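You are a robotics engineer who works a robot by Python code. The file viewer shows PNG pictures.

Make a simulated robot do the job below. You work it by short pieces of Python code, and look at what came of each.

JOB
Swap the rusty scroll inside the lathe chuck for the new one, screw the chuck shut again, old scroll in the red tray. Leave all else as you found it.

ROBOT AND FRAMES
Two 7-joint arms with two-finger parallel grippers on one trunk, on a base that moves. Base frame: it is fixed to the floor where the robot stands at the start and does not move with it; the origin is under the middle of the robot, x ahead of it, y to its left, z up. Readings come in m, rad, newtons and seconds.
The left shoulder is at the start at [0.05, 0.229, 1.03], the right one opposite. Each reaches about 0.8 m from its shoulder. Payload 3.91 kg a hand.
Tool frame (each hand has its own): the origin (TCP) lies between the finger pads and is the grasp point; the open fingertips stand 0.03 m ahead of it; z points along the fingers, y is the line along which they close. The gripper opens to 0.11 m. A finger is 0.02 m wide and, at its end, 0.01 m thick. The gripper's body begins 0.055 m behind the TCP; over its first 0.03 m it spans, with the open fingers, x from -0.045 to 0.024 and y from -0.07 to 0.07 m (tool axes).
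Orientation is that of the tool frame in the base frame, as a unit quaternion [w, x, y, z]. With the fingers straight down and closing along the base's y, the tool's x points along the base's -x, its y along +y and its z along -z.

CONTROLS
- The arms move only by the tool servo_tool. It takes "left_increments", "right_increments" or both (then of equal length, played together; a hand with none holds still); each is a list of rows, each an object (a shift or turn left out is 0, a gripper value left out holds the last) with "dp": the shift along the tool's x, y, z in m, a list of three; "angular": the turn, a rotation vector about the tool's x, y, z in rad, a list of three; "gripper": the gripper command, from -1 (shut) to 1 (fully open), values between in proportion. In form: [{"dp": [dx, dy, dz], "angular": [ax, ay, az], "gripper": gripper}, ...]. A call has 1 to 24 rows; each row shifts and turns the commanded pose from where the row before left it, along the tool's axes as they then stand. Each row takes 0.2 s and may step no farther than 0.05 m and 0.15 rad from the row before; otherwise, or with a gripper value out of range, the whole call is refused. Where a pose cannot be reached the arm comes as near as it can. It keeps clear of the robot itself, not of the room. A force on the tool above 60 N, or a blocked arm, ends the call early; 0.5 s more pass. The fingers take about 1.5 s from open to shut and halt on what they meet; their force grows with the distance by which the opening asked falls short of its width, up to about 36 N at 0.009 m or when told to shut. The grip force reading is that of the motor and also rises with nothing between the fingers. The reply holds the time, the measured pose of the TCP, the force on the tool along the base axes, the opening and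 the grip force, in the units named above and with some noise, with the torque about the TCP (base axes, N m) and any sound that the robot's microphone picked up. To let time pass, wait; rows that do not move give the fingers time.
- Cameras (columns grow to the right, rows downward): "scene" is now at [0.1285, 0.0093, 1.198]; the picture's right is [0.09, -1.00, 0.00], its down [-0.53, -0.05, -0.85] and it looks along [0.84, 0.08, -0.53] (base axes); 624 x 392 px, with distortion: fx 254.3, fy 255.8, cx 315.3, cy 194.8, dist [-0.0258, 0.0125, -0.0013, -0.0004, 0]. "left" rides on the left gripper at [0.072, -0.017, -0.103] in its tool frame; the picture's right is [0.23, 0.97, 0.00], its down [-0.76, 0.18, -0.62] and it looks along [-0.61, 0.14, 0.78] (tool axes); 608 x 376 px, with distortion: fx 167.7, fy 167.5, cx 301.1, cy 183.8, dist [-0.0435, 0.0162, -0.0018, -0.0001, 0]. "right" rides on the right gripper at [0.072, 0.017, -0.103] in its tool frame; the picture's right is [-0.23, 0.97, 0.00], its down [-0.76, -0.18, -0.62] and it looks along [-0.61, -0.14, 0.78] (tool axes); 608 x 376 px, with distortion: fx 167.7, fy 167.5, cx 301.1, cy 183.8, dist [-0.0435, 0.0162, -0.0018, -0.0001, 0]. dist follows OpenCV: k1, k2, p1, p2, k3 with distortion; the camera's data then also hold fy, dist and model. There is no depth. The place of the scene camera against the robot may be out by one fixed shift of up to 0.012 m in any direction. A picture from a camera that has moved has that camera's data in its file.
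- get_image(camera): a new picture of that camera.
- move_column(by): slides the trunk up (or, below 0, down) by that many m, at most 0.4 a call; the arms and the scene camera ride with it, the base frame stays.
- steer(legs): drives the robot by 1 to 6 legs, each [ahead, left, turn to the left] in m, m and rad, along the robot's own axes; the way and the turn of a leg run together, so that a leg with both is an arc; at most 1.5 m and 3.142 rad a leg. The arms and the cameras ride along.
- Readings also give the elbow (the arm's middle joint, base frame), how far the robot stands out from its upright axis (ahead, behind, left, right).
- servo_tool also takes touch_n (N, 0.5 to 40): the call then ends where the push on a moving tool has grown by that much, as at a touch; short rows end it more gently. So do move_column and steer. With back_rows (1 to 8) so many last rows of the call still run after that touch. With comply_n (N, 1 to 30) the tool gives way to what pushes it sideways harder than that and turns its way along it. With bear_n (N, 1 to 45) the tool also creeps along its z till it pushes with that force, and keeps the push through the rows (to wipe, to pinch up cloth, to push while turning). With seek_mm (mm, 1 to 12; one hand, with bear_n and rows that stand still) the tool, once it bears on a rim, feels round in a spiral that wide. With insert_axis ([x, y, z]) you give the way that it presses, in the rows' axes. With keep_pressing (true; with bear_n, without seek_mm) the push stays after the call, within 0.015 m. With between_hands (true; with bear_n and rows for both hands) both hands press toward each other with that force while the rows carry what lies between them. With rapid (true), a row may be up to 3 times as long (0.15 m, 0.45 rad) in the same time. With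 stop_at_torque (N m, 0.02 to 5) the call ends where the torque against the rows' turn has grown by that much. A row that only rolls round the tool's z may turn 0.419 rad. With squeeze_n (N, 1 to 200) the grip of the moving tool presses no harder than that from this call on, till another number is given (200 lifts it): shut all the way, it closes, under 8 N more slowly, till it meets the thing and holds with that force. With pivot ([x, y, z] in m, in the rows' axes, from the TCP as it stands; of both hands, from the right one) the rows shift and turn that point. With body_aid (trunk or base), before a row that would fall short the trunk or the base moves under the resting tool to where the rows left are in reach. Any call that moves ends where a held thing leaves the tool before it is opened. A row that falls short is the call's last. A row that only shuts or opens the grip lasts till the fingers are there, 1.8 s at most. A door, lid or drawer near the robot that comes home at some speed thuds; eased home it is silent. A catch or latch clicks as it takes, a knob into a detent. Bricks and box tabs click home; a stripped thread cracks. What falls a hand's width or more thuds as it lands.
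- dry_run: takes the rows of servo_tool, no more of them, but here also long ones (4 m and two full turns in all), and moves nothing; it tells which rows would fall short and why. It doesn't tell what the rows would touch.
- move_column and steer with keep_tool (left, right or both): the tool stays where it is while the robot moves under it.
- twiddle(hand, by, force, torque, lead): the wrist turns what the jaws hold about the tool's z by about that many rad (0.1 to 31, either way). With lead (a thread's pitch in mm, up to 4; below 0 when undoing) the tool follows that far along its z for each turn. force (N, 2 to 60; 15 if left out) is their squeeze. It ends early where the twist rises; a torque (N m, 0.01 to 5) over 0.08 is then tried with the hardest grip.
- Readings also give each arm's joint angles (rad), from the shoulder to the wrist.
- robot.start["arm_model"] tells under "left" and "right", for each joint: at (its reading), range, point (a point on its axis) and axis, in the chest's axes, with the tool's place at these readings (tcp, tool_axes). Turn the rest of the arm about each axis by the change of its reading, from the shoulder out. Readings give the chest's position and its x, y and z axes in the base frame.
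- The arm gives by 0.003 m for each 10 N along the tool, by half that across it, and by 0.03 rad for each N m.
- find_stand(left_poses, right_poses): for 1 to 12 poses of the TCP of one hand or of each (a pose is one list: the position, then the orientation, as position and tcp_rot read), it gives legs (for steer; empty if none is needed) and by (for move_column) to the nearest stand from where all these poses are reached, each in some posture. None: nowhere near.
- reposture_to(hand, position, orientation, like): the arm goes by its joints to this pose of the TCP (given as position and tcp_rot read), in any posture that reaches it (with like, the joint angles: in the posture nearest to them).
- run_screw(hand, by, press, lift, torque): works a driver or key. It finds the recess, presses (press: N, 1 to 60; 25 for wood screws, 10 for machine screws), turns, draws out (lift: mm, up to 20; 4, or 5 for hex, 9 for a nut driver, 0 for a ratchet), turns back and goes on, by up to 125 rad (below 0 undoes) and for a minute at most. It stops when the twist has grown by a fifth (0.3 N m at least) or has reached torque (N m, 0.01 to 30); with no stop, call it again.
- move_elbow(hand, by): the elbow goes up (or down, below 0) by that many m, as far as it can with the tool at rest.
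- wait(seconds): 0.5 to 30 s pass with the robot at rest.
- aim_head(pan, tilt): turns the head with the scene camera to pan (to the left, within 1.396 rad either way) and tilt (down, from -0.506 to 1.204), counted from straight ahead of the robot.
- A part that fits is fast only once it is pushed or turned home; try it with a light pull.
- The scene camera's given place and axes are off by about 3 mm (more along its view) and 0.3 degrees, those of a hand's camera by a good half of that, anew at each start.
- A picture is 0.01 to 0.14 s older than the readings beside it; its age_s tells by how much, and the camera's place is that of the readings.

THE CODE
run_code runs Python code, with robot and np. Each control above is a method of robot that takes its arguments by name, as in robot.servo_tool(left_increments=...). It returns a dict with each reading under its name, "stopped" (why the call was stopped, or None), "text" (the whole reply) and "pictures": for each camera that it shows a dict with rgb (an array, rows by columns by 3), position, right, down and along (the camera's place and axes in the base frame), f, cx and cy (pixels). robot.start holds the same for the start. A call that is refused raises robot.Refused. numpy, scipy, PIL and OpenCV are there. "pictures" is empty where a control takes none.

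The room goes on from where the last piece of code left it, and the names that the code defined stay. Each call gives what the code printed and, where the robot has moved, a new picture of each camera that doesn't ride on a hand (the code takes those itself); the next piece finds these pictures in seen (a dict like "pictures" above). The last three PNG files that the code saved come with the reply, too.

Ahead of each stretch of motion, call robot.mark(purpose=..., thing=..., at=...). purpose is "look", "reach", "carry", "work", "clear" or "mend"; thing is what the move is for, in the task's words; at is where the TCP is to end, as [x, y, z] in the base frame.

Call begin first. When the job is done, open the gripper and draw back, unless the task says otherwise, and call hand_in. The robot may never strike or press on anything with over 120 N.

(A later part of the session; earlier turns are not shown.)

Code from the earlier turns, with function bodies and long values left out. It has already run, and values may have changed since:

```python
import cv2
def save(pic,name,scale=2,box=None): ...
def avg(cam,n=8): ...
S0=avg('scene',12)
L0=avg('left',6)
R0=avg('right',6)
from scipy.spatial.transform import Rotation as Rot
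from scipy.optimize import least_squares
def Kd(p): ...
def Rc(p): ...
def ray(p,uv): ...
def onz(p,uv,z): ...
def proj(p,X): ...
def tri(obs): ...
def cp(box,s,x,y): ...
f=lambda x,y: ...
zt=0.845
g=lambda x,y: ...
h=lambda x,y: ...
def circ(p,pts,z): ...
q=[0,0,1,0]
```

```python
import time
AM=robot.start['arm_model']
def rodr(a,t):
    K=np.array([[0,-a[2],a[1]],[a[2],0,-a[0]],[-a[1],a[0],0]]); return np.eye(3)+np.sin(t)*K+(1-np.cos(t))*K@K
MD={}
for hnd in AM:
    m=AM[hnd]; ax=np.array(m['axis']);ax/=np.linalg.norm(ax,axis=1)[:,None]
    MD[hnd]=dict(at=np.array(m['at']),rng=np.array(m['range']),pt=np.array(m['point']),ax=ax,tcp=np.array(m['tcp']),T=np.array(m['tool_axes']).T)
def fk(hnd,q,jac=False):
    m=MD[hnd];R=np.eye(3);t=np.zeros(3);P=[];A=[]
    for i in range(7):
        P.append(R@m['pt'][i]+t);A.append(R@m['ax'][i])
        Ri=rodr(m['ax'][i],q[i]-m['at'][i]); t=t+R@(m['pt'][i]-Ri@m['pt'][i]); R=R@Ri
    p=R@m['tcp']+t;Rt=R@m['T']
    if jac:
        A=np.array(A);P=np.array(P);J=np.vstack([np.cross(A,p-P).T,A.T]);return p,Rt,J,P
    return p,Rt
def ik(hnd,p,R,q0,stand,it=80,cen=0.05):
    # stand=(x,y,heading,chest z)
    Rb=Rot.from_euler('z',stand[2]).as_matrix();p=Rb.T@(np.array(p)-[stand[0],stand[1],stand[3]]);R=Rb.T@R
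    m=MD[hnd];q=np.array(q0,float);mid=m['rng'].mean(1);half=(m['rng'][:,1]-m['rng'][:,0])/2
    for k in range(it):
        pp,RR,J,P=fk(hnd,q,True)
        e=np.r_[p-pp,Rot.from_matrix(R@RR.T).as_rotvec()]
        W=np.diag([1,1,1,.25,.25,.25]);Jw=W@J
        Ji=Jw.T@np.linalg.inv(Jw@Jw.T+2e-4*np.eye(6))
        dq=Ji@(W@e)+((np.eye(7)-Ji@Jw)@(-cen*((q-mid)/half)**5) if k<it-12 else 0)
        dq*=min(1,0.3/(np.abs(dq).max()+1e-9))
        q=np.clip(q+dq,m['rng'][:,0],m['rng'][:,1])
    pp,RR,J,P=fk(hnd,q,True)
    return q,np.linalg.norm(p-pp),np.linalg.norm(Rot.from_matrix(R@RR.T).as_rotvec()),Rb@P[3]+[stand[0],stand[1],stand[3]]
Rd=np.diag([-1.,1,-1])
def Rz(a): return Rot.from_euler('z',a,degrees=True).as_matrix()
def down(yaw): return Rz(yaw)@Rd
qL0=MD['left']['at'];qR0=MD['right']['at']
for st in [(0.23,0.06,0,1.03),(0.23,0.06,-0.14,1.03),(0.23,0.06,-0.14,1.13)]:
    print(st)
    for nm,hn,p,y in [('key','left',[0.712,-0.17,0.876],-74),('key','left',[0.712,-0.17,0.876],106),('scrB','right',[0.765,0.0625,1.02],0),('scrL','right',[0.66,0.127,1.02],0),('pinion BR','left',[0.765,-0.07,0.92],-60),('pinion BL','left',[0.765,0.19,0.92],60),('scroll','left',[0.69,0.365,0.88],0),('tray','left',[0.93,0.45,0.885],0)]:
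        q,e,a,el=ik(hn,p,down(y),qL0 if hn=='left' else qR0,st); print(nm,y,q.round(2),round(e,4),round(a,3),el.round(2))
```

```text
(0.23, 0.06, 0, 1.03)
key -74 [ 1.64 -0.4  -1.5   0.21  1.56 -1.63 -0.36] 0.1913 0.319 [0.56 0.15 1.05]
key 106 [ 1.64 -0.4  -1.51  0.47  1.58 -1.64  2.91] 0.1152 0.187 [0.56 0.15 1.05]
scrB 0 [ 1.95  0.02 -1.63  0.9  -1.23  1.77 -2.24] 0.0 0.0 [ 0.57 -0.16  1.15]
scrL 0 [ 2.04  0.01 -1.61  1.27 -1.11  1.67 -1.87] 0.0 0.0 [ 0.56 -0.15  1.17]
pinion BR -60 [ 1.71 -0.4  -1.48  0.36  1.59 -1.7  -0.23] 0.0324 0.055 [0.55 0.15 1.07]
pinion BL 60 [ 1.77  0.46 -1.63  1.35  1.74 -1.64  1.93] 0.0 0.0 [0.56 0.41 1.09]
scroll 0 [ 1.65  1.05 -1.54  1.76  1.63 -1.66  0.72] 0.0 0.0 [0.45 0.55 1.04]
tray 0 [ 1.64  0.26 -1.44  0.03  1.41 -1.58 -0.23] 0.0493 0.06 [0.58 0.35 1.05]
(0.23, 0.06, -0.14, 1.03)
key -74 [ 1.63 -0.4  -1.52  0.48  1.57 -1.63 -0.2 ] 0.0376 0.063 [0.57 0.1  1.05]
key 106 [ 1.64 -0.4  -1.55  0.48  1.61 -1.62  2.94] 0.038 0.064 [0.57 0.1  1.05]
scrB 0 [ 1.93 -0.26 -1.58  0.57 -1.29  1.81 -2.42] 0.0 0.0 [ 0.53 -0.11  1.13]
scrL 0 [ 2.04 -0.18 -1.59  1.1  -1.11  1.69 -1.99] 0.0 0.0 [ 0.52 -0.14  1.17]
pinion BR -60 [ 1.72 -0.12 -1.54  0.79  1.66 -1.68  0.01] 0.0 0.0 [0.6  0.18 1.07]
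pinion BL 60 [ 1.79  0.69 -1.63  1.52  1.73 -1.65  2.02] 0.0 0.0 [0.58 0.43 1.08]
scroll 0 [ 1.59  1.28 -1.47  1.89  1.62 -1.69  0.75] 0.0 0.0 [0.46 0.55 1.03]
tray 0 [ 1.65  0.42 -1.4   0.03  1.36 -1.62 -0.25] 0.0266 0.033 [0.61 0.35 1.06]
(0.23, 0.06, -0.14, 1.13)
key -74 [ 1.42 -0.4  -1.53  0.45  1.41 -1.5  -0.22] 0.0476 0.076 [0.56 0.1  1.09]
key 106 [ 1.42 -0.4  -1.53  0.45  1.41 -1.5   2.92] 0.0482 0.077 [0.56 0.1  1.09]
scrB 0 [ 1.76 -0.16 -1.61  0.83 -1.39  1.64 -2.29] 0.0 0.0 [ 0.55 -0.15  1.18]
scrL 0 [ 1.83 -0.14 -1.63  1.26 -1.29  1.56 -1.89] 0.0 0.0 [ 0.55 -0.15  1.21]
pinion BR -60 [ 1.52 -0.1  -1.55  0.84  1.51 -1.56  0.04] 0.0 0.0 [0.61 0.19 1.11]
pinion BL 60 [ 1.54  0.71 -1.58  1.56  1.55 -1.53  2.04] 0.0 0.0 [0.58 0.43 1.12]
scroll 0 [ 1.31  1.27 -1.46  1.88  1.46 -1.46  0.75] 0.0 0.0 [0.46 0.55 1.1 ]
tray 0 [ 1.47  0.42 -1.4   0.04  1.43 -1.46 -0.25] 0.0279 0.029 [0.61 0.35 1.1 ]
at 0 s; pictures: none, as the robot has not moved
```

```python
q=[0,0,1,0]
def quat(R):
    x,y,z,w=Rot.from_matrix(R).as_quat(); return [w,x,y,z]
tests=[dict(left_poses=[[1.3,0.06,1.1]+q]),
 dict(left_poses=[[0.712,-0.17,0.876]+quat(down(-74))]),
 dict(right_poses=[[0.94,0.46,0.89]+q,[0.69,0.365,0.88]+q]),
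 dict(left_poses=[[0.69,0.36,0.88]+q,[0.76,0.06,0.96]+q,[0.76,-0.07,0.92]+q],right_poses=[[0.76,0.06,1.02]+q,[0.66,0.13,1.02]+q]),
 dict(right_poses=[[0.71,-0.17,0.88]+q,[0.76,0.06,0.96]+q,[0.76,0.19,0.92]+q],left_poses=[[0.76,0.06,1.02]+q,[0.66,0.0,1.02]+q]),
 dict(right_poses=[[0.71,-0.17,0.88]+q,[0.76,0.06,0.96]+q],left_poses=[[0.76,0.06,1.02]+q,[0.66,0.0,1.02]+q]),
]
for t in tests: print(robot.find_stand(**t)['text'].replace('\n',' '))
save(R0,'a.png',6,(220,0,420,80))
print([onz(R0,f(*u),z) for u,z in [((690,105),0.06),((660,100),0.06),((730,95),0.06),((885,45),0.06),((960,15),0.06)]])
```

```text
legs: None by: None
legs: [[0.075, 0.0, 0.0], [0.0, 0.0, -1.047]] by: 0.0
legs: [[0.225, 0.45, 0.0], [0.0, 0.0, 1.047]] by: 0.0
legs: None by: None
legs: None by: None
legs: [[0.225, 0.075, 0.0]] by: 0.1
[array([ 0.1914, -0.2016,  0.06  ]), array([ 0.1698, -0.2588,  0.06  ]), array([ 0.195 , -0.1176,  0.06  ]), array([0.1913, 0.1926, 0.06  ]), array([0.1827, 0.3306, 0.06  ])]
at 0 s; pictures: scene, a.png
```

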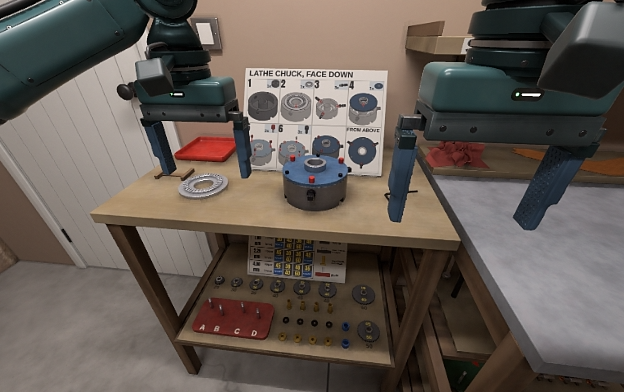

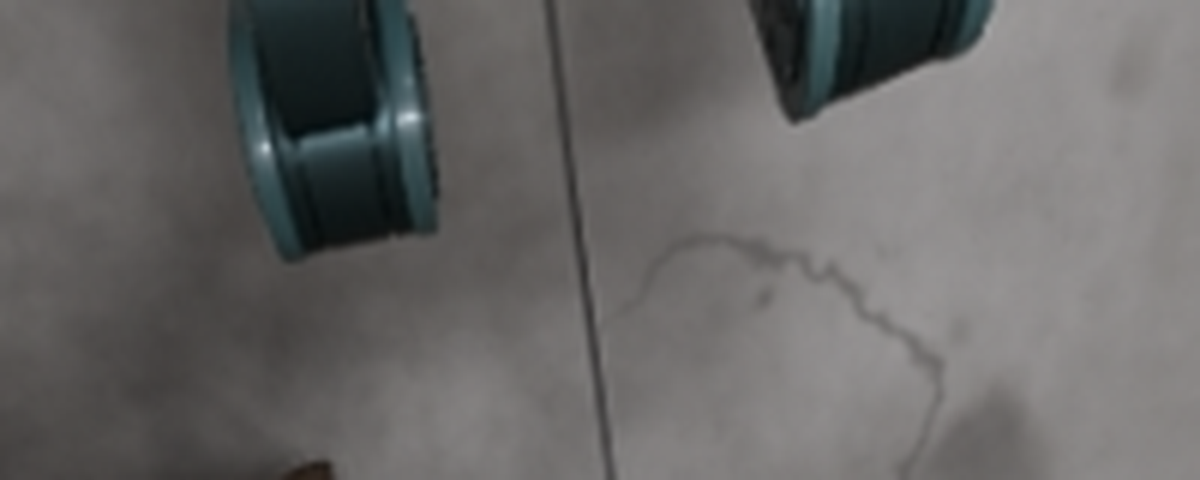

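```python
robot.mark(purpose='look',thing='room in front of the bench',at=[0.4565,0.2084,1.0416])
r=robot.aim_head(pan=0.0,tilt=0.95); print(r['text'])
S1=avg('scene',4); save(S1,'a.png',2.5)
print({k:v for k,v in S1.items() if k!='rgb'})
```

```text
t: 1.3
left_position: [0.4565, 0.2084, 1.0416]
left_tcp_rot: [0.0, 0.0, 1.0, 0.0]
left_wrist_force: [-0.6, 0.4, -0.4]
left_moment: [0.02, 0.03, 0.04]
left_finger_gap: 0.1103
left_grasp_force: 0.1
left_joint angles: [1.833, 0.723, -1.292, 1.6, 1.803, -2.011, 0.958]
left_elbow: [0.2861, 0.418, 1.0978]
right_position: [0.3374, -0.1037, 1.0704]
right_tcp_rot: [0.0, 0.0, 1.0, -0.001]
right_wrist_force: [-0.4, 0.1, 0.3]
right_moment: [-0.02, 0.0, 0.0]
right_finger_gap: 0.1102
right_grasp_force: 0.1
right_joint angles: [1.885, 0.529, -1.14, 1.895, -1.082, 2.011, -1.602]
right_elbow: [0.3095, -0.372, 1.1269]
trunk travel left (down, up): [-0.25, 0.253]
robot x, y, heading: [0.0007, 0.0029, -0.0]
stands out: [0.504, 0.295, 0.489, 0.437]
chest position: [0.0013, 0.0014, 1.0304]
chest axes: [[1.0, 0.0, 0.0], [0.0, 1.0, 0.0], [0.0, 0.0, 1.0]]
head pan, tilt: [0.0, 0.949]
{'position': array([0.109 , 0.0001, 1.163 ]), 'right': array([ 0.0008, -1.    ,  0.    ]), 'down': array([-0.8127, -0.0007, -0.5827]), 'along': array([ 0.5827,  0.0005, -0.8127]), 'f': 254.3, 'cx': 315.3, 'cy': 194.8, 'fy': 255.8, 'dist': array([-0.0258,  0.0125, -0.0013, -0.0004,  0.    ]), 'model': 'radial', 'age_s': 0.091}
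at 1 s; pictures: scene, a.png
```

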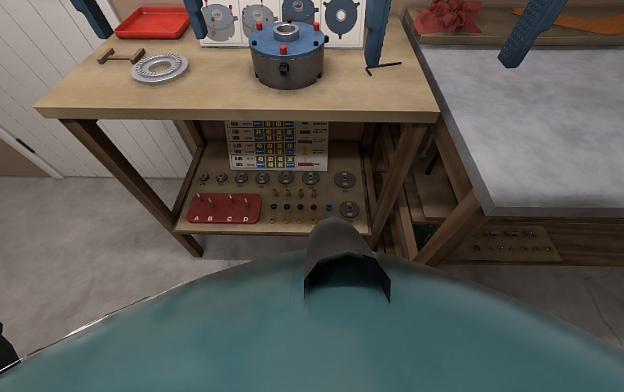

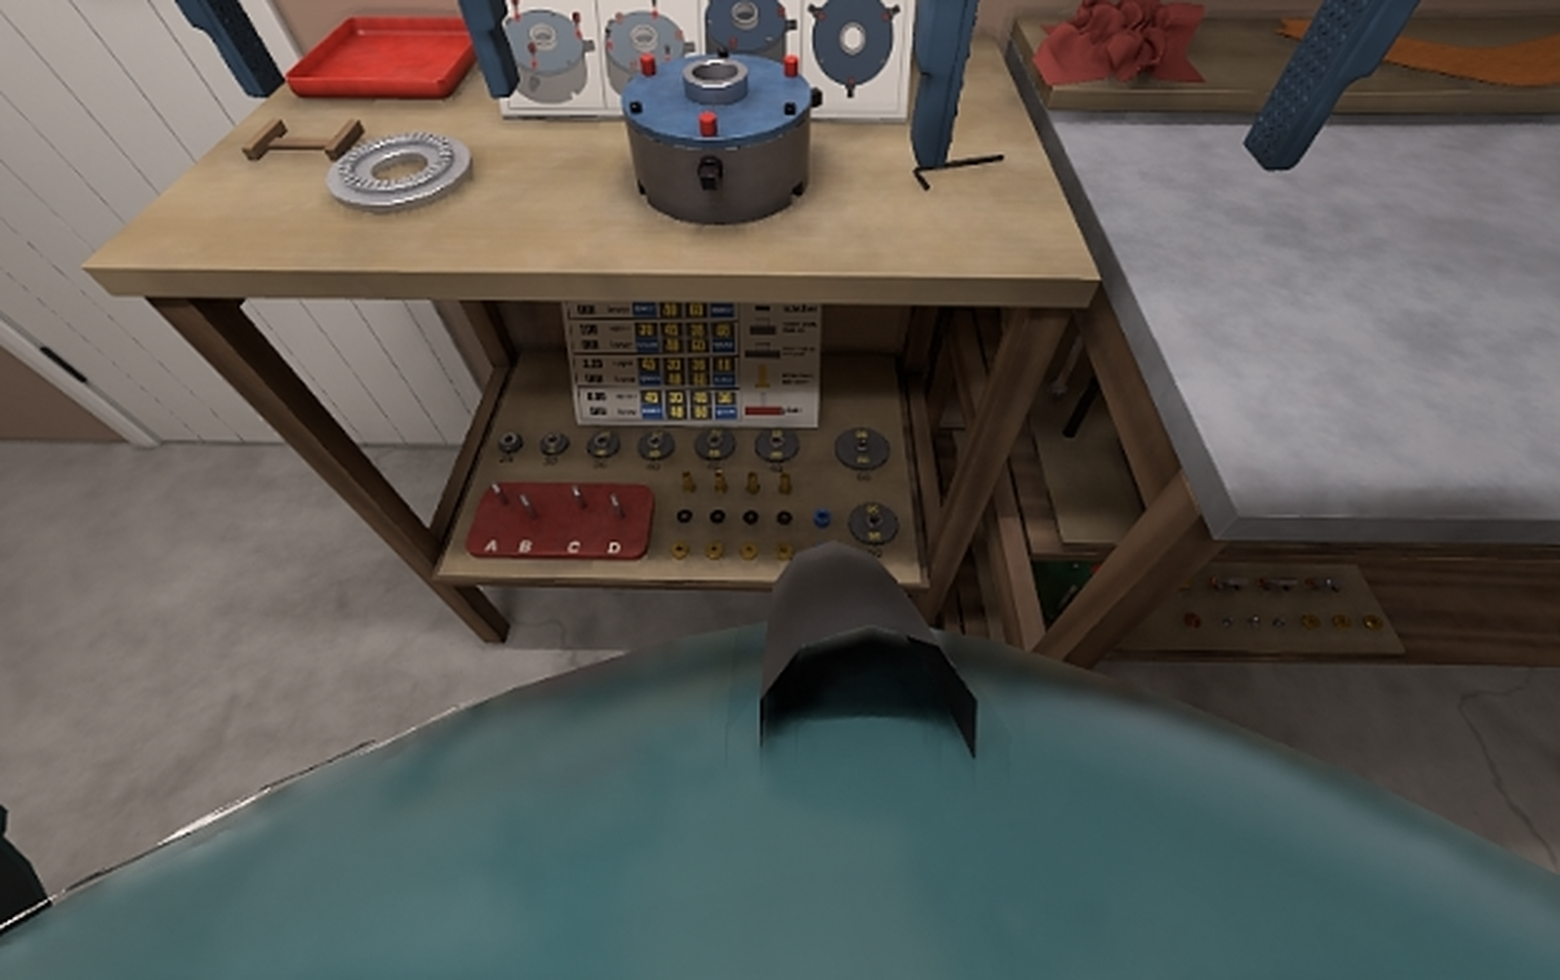

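```python
def reach_margin(hn,p,st):
    # wrist point reach with the shoulder's inward limit; returns metres of slack (vertical tool)
    s=1 if hn=='left' else -1
    Rb=Rot.from_euler('z',st[2]).as_matrix();w=Rb.T@(np.array(p)+[0,0,0.19]-[st[0],st[1],st[3]])-[0.05,0.229*s,0]
    d=np.linalg.norm(w); inward=np.arcsin(-s*w[1]/d)
    l1,l2=0.3107,0.3007
    if d>l1+l2: return l1+l2-d,0
    a=np.arccos((l1*l1+d*d-l2*l2)/(2*l1*d))
    return l1+l2-d, (0.40+a-inward)
planR=[('key','left',[0.708,-0.16,0.876]),('scrB','right',[0.765,0.0625,1.0]),('scrL','right',[0.66,0.127,1.0]),('pBR','left',[0.765,-0.07,0.92]),('scrR','left',[0.657,0,0.96]),('tray','left',[0.935,0.455,0.885])]
for st in [(0.28,0.06,0,1.06),(0.28,0.06,-0.1,1.06),(0.27,0.06,-0.2,1.06),(0.27,0.1,-0.2,1.06),(0.27,0.1,-0.3,1.06),(0.26,0.13,-0.35,1.06),(0.28,0.02,-0.1,1.06),(0.28,0.0,-0.1,1.06)]:
    print(st,[(n,)+tuple(float(round(x,3)) for x in reach_margin(hn,p,st)) for n,hn,p in planR])
```

```text
(0.28, 0.06, 0, 1.06) [('key', 0.024, -0.192), ('scrB', 0.102, 0.503), ('scrL', 0.149, 0.405), ('pBR', 0.045, 0.093), ('scrR', 0.166, 0.433), ('tray', -0.016, 0.0)]
(0.28, 0.06, -0.1, 1.06) [('key', 0.044, -0.021), ('scrB', 0.08, 0.354), ('scrL', 0.13, 0.286), ('pBR', 0.066, 0.257), ('scrR', 0.186, 0.553), ('tray', 0.004, 0.899)]
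(0.27, 0.06, -0.2, 1.06) [('key', 0.057, 0.128), ('scrB', 0.051, 0.174), ('scrL', 0.104, 0.158), ('pBR', 0.081, 0.403), ('scrR', 0.2, 0.677), ('tray', 0.013, 1.108)]
(0.27, 0.1, -0.2, 1.06) [('key', 0.026, -0.059), ('scrB', 0.066, 0.299), ('scrL', 0.127, 0.286), ('pBR', 0.054, 0.253), ('scrR', 0.173, 0.548), ('tray', 0.024, 1.116)]
(0.27, 0.1, -0.3, 1.06) [('key', 0.046, 0.122), ('scrB', 0.045, 0.138), ('scrL', 0.109, 0.167), ('pBR', 0.076, 0.42), ('scrR', 0.194, 0.674), ('tray', 0.041, 1.331)]
(0.26, 0.13, -0.35, 1.06) [('key', 0.026, 0.054), ('scrB', 0.035, 0.107), ('scrL', 0.106, 0.184), ('pBR', 0.059, 0.379), ('scrR', 0.176, 0.646), ('tray', 0.047, 1.366)]
(0.28, 0.02, -0.1, 1.06) [('key', 0.074, 0.141), ('scrB', 0.061, 0.224), ('scrL', 0.104, 0.154), ('pBR', 0.091, 0.397), ('scrR', 0.212, 0.683), ('tray', -0.009, 0.0)]
(0.28, 0.0, -0.1, 1.06) [('key', 0.089, 0.214), ('scrB', 0.051, 0.153), ('scrL', 0.091, 0.086), ('pBR', 0.103, 0.464), ('scrR', 0.224, 0.748), ('tray', -0.016, 0.0)]
at 1 s; pictures: none, as the robot has not moved
```

```python
def onplane(p,uv,n,d):
    o,v=ray(p,uv);n=np.array(n,float); return o+v*(d-o@n)/(v@n)
a=lambda x,y:cp((240,62),10,x,y)
print('TR',onplane(S0,a(1478,85),[0,1,0],-0.122),'TL',onplane(S0,a(58,62),[0,1,0],0.273))
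print('bottom',onz(S1,f(501,120),zt),onz(S1,f(909,123),zt),onz(S0,a(1415,1140),zt))
# same width top and bottom
for x in [0.85,0.87,0.89,0.91]: print(x,onplane(S0,a(1478,85),[1,0,0],x),onplane(S0,a(58,62),[1,0,0],x))
save(S1,'a.png',14,(85,0,200,95))
save(S1,'b.png',14,(240,10,340,95))
```

```text
TR [ 0.9479 -0.122   1.1118] TL [0.8816 0.273  1.1205]
bottom [0.8138 0.3063 0.845 ] [ 0.8062 -0.1257  0.845 ] [ 0.8095 -0.1226  0.845 ]
0.85 [ 0.85   -0.1063  1.1221] [0.85   0.2619 1.1237]
0.87 [ 0.87   -0.1095  1.12  ] [0.87   0.269  1.1217]
0.89 [ 0.89   -0.1127  1.1178] [0.89   0.276  1.1196]
0.91 [ 0.91   -0.1159  1.1157] [0.91   0.283  1.1175]
at 1 s; pictures: a.png, b.png
```

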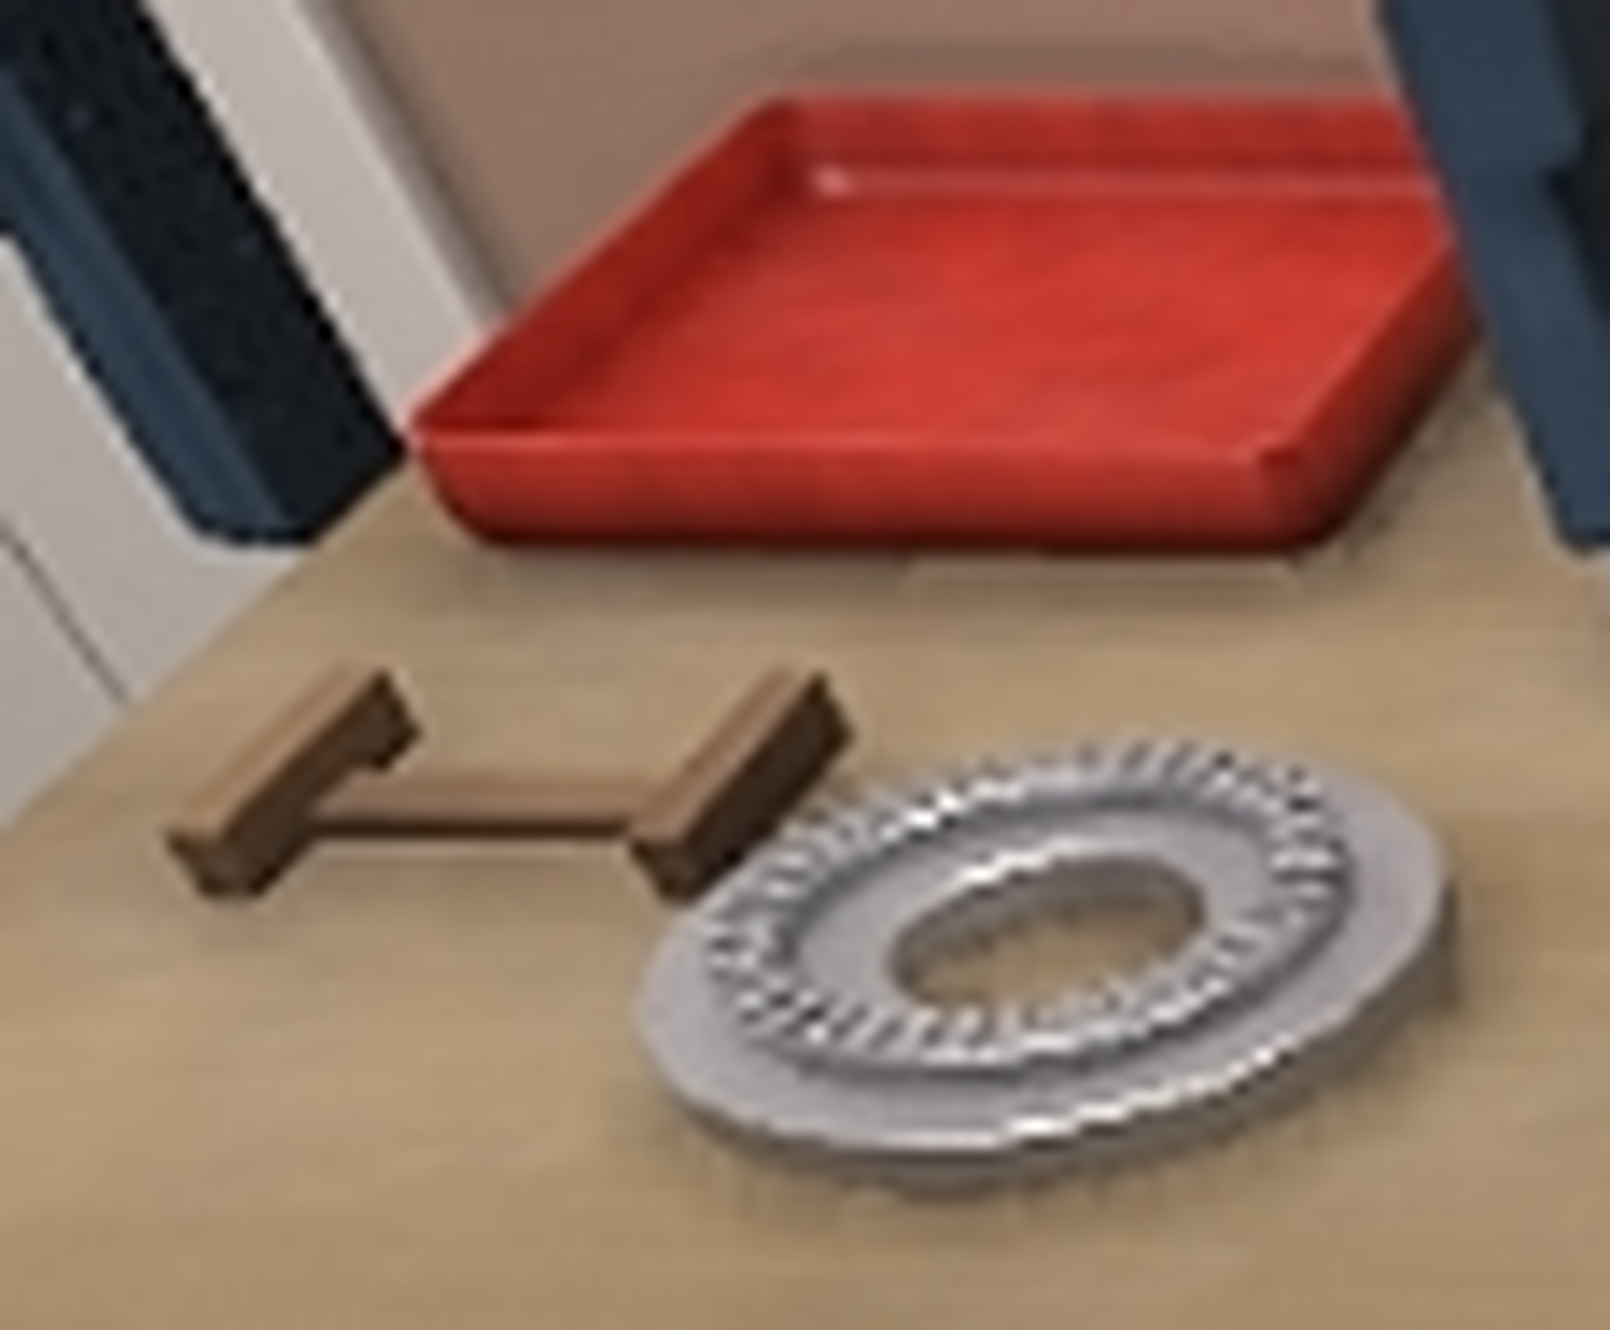

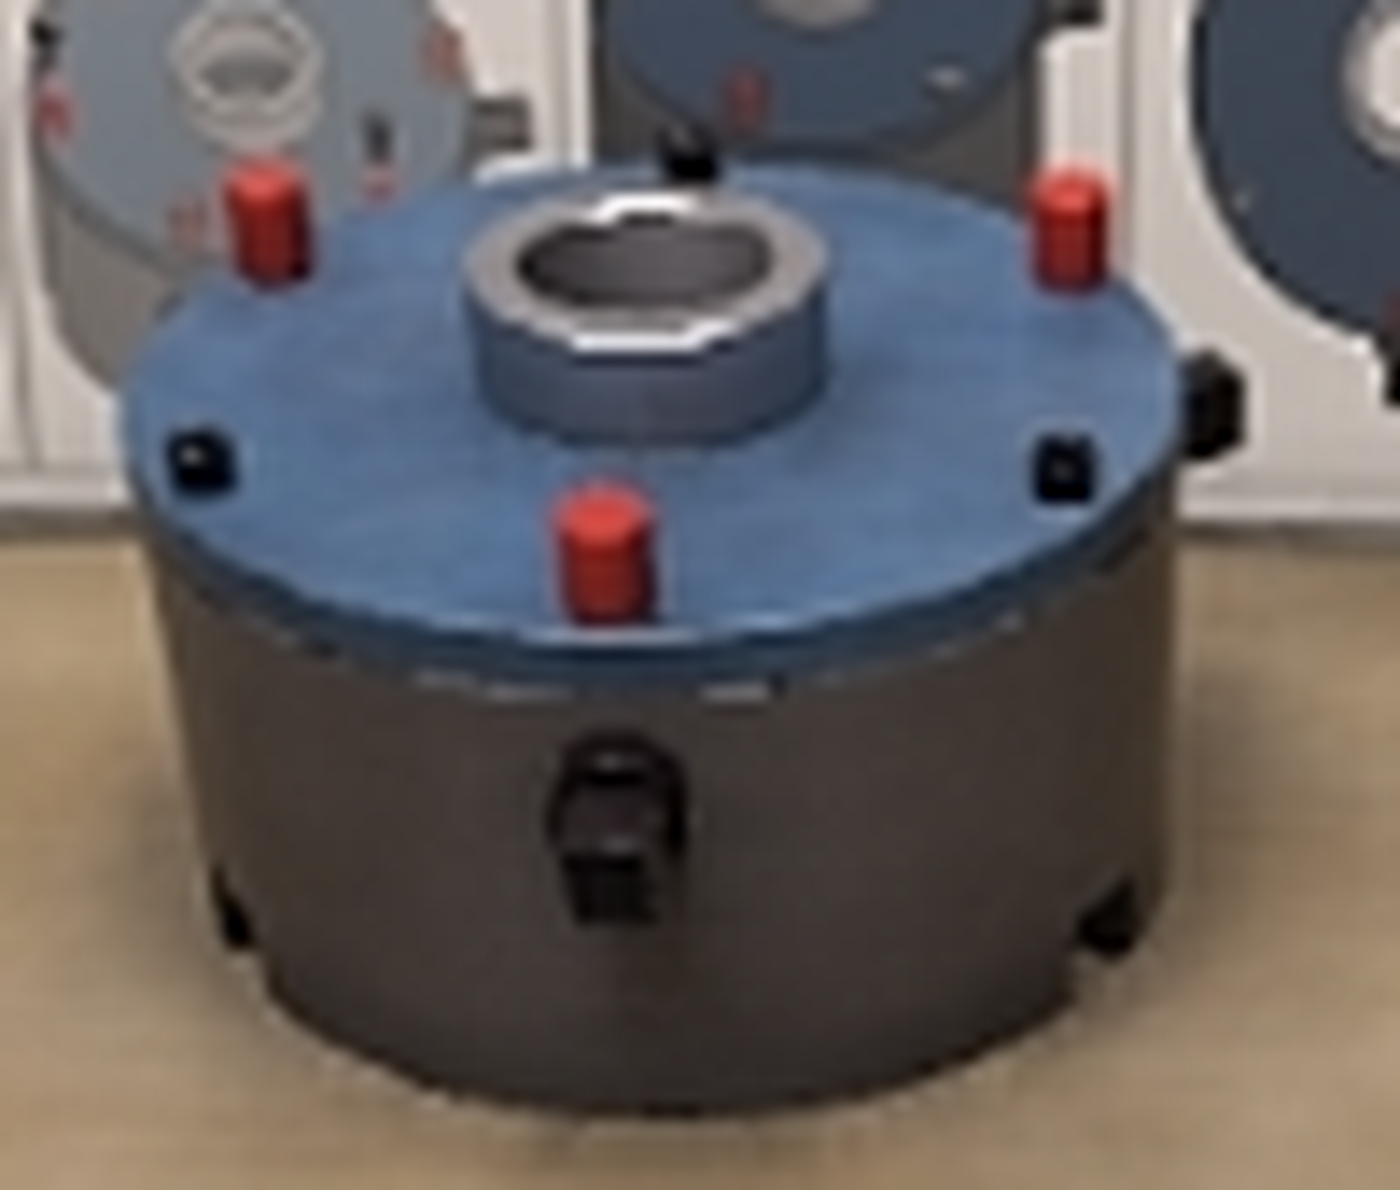

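```python
robot.mark(purpose='reach',thing='hex key and lathe chuck (drive to the bench)',at=[0.759,0.178,1.12])
r=robot.move_column(by=0.08); print(r['stopped'])
r=robot.steer(legs=[[0.262,0.089,-0.2]]); print(r['text'])
S2=avg('scene',8); L2=avg('left',8); R2=avg('right',8)
save(S2,'a.png',2.5);save(L2,'b.png',2.5);save(R2,'c.png',2.5)
```

```text
None
t: 9.4
left_position: [0.7314, 0.1819, 1.1204]
left_tcp_rot: [0.0, 0.089, 0.996, -0.001]
left_wrist_force: [-0.6, 0.2, 0.5]
left_moment: [0.03, 0.0, 0.01]
left_finger_gap: 0.1103
left_grasp_force: 0.0
left_joint angles: [1.836, 0.721, -1.292, 1.599, 1.805, -2.011, 0.958]
left_elbow: [0.6012, 0.4201, 1.1798]
right_position: [0.5576, -0.1048, 1.1492]
right_tcp_rot: [0.0, 0.09, 0.996, 0.0]
right_wrist_force: [-0.4, -0.5, 0.3]
right_moment: [0.02, -0.03, 0.01]
right_finger_gap: 0.1102
right_grasp_force: 0.0
right_joint angles: [1.888, 0.529, -1.141, 1.894, -1.08, 2.011, -1.604]
right_elbow: [0.4807, -0.3629, 1.2022]
trunk travel left (down, up): [-0.329, 0.174]
robot x, y, heading: [0.245, 0.0583, -0.177]
stands out: [0.504, 0.295, 0.489, 0.437]
chest position: [0.2444, 0.0577, 1.1092]
chest axes: [[0.9838, -0.1794, 0.0], [0.1794, 0.9838, 0.0], [0.0, 0.0, 1.0]]
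head pan, tilt: [0.0, 0.949]
stops so far: 1
stopped in leg 1: the robot was blocked (the scanner: something stands in the base's way); the commanded pose is now the measured one
at 9 s; pictures: scene, a.png, b.png, c.png
```

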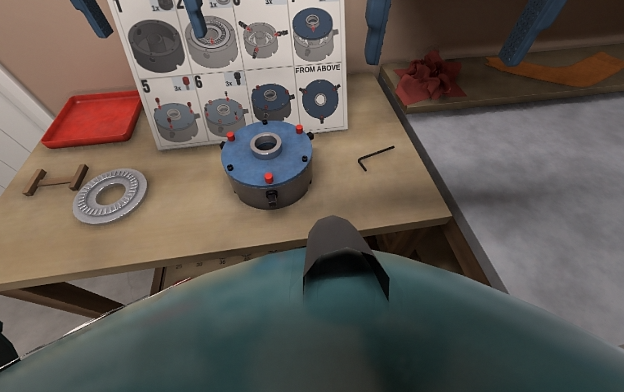

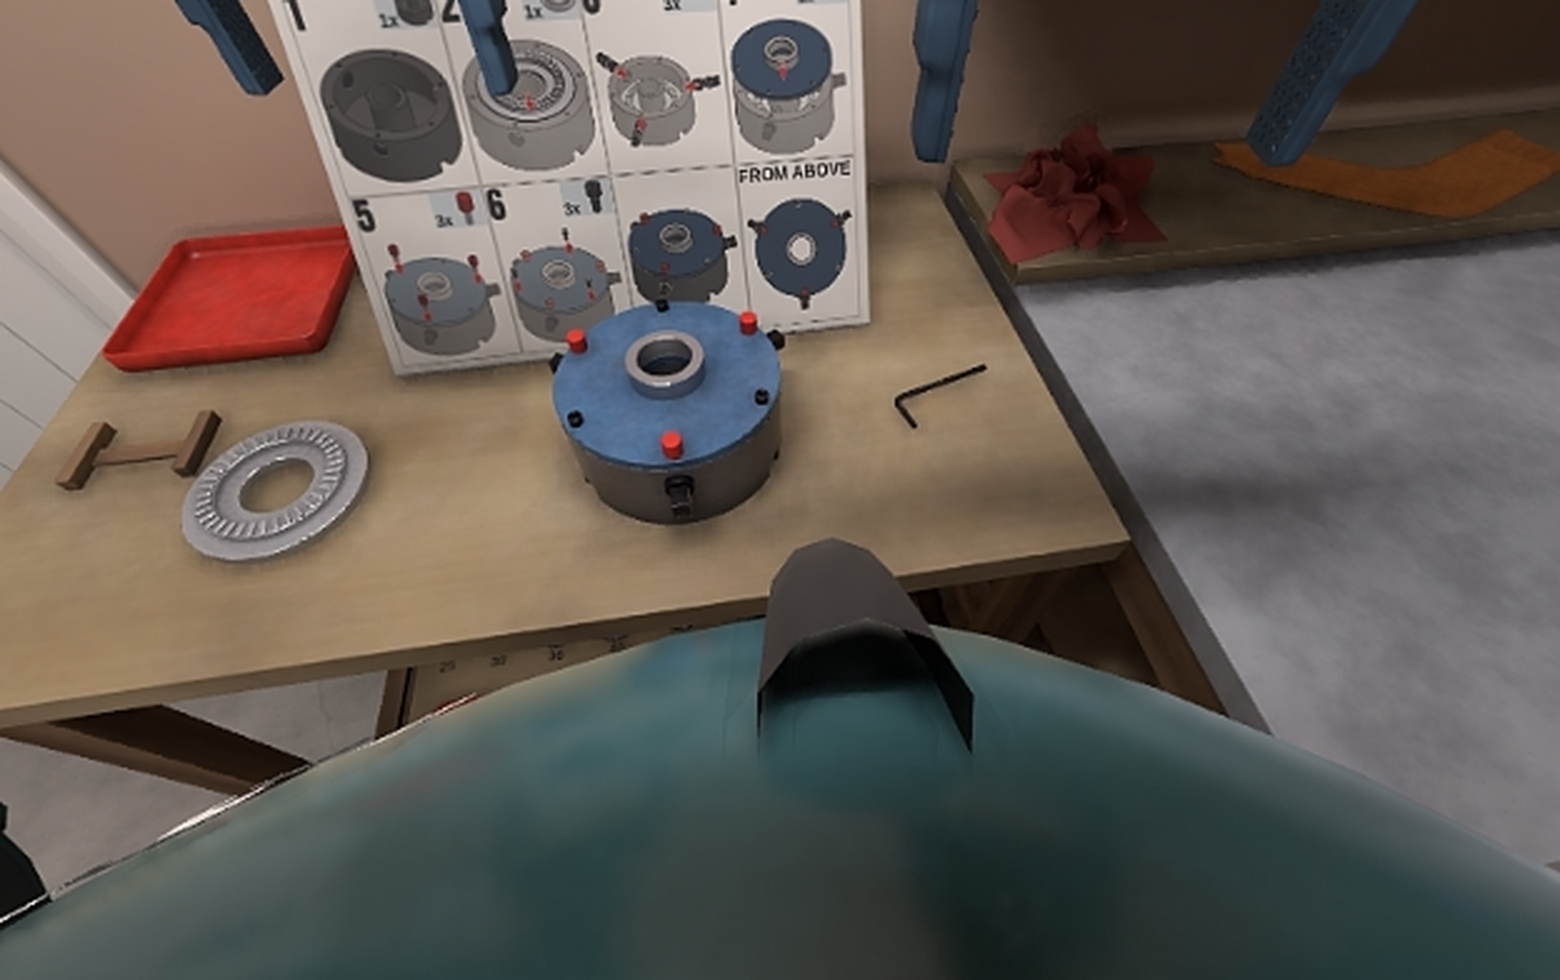

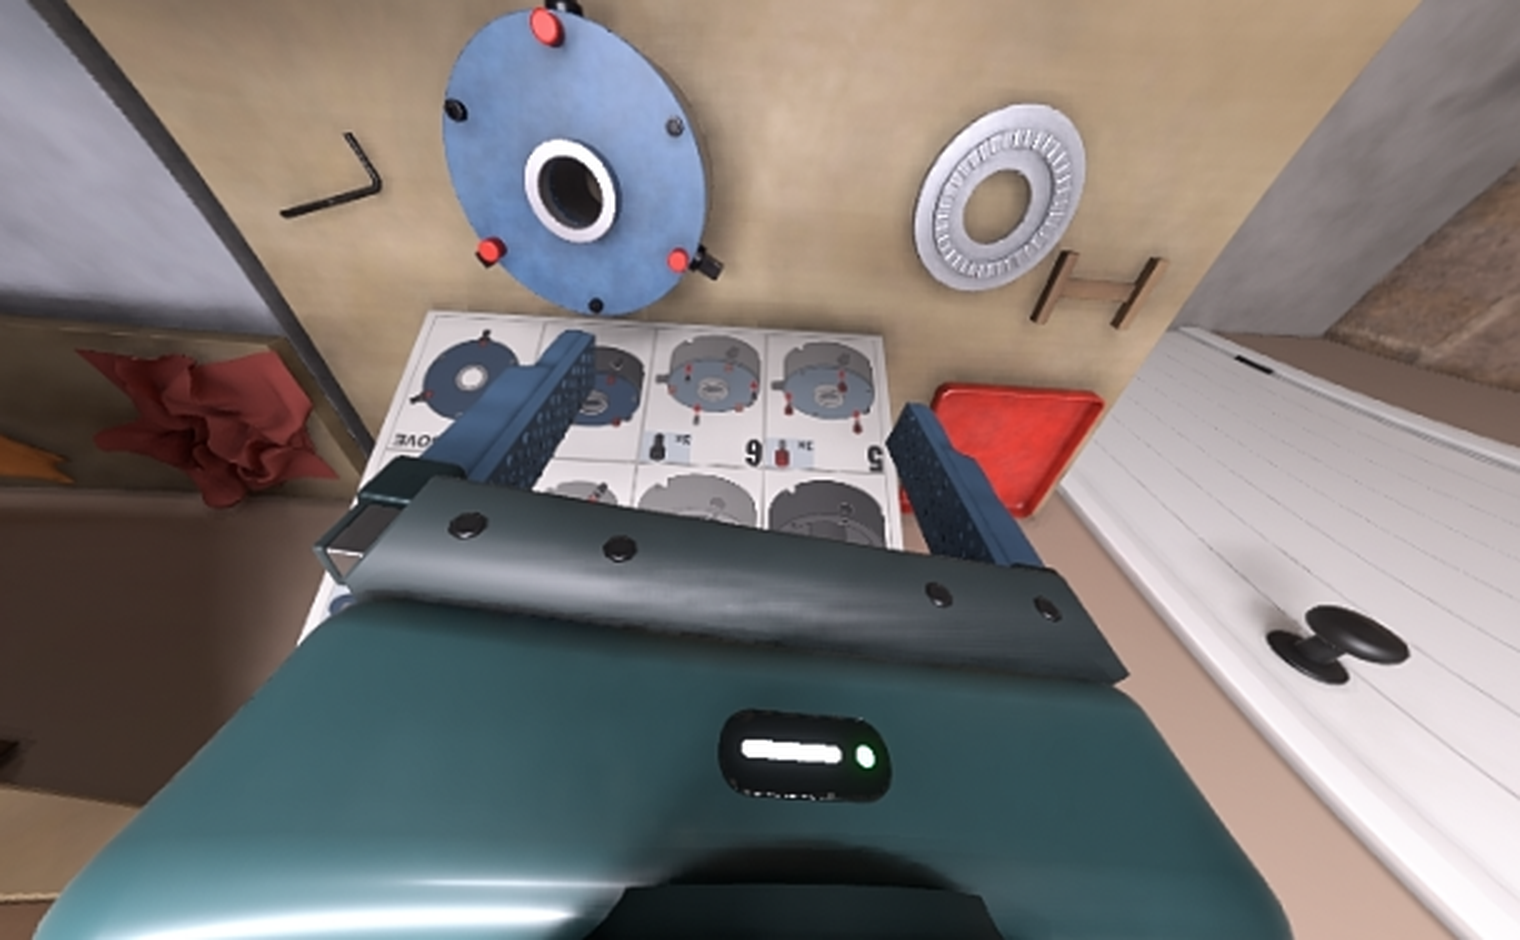

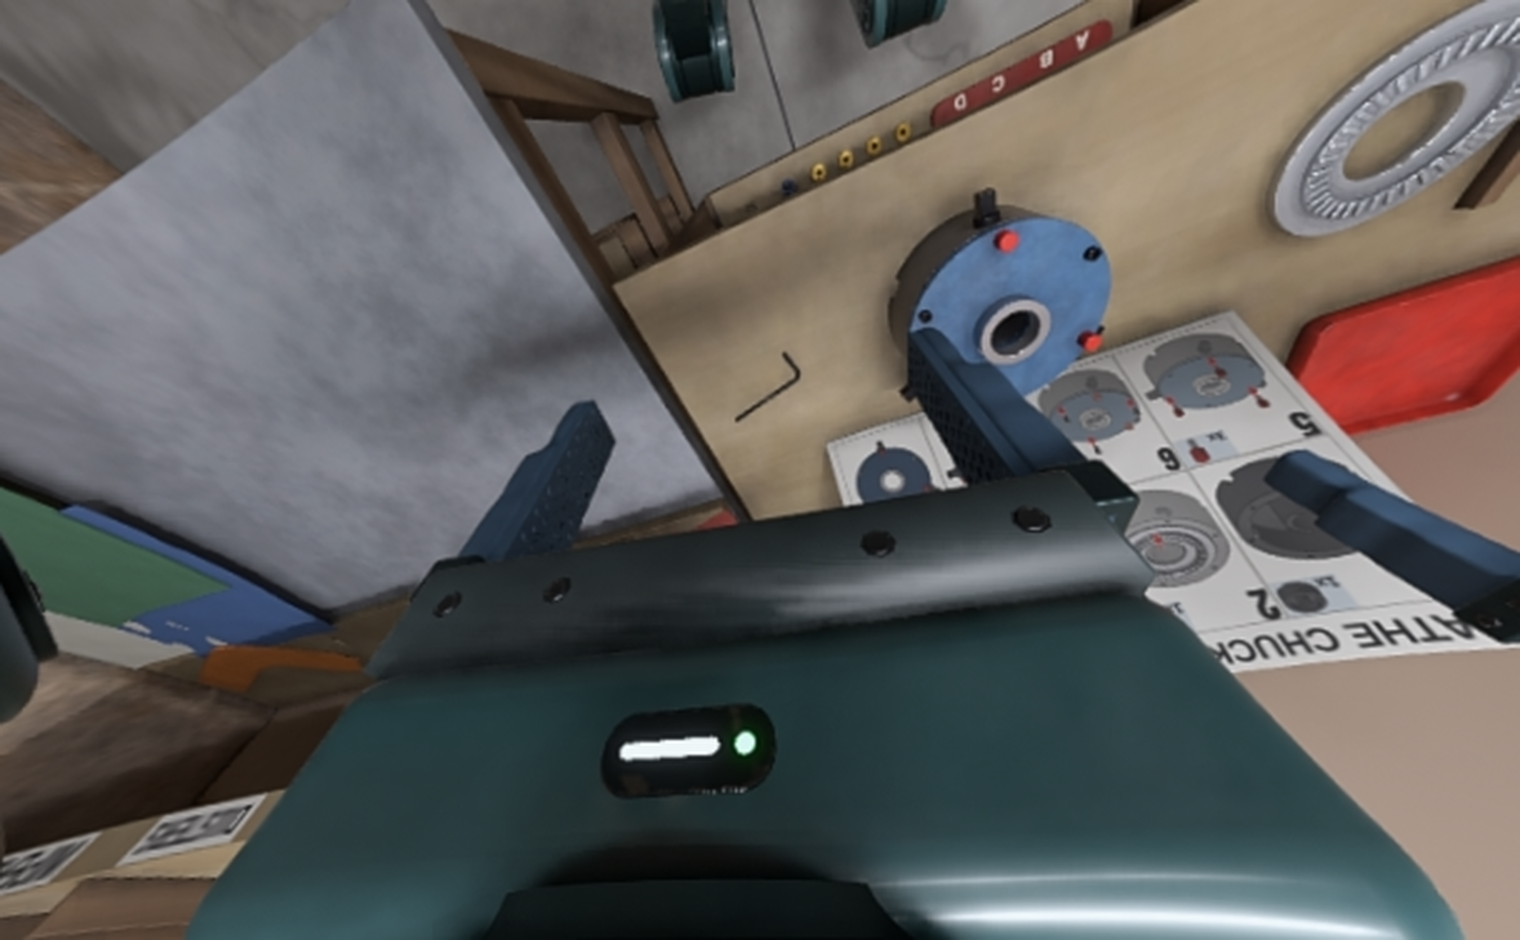

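```python
save(S2,'a.png',7,(110,0,355,155))
save(L2,'b.png',10,(170,0,300,132))
save(S2,'c.png',14,(210,110,325,215))
```

```text
at 9 s; pictures: a.png, b.png, c.png
```

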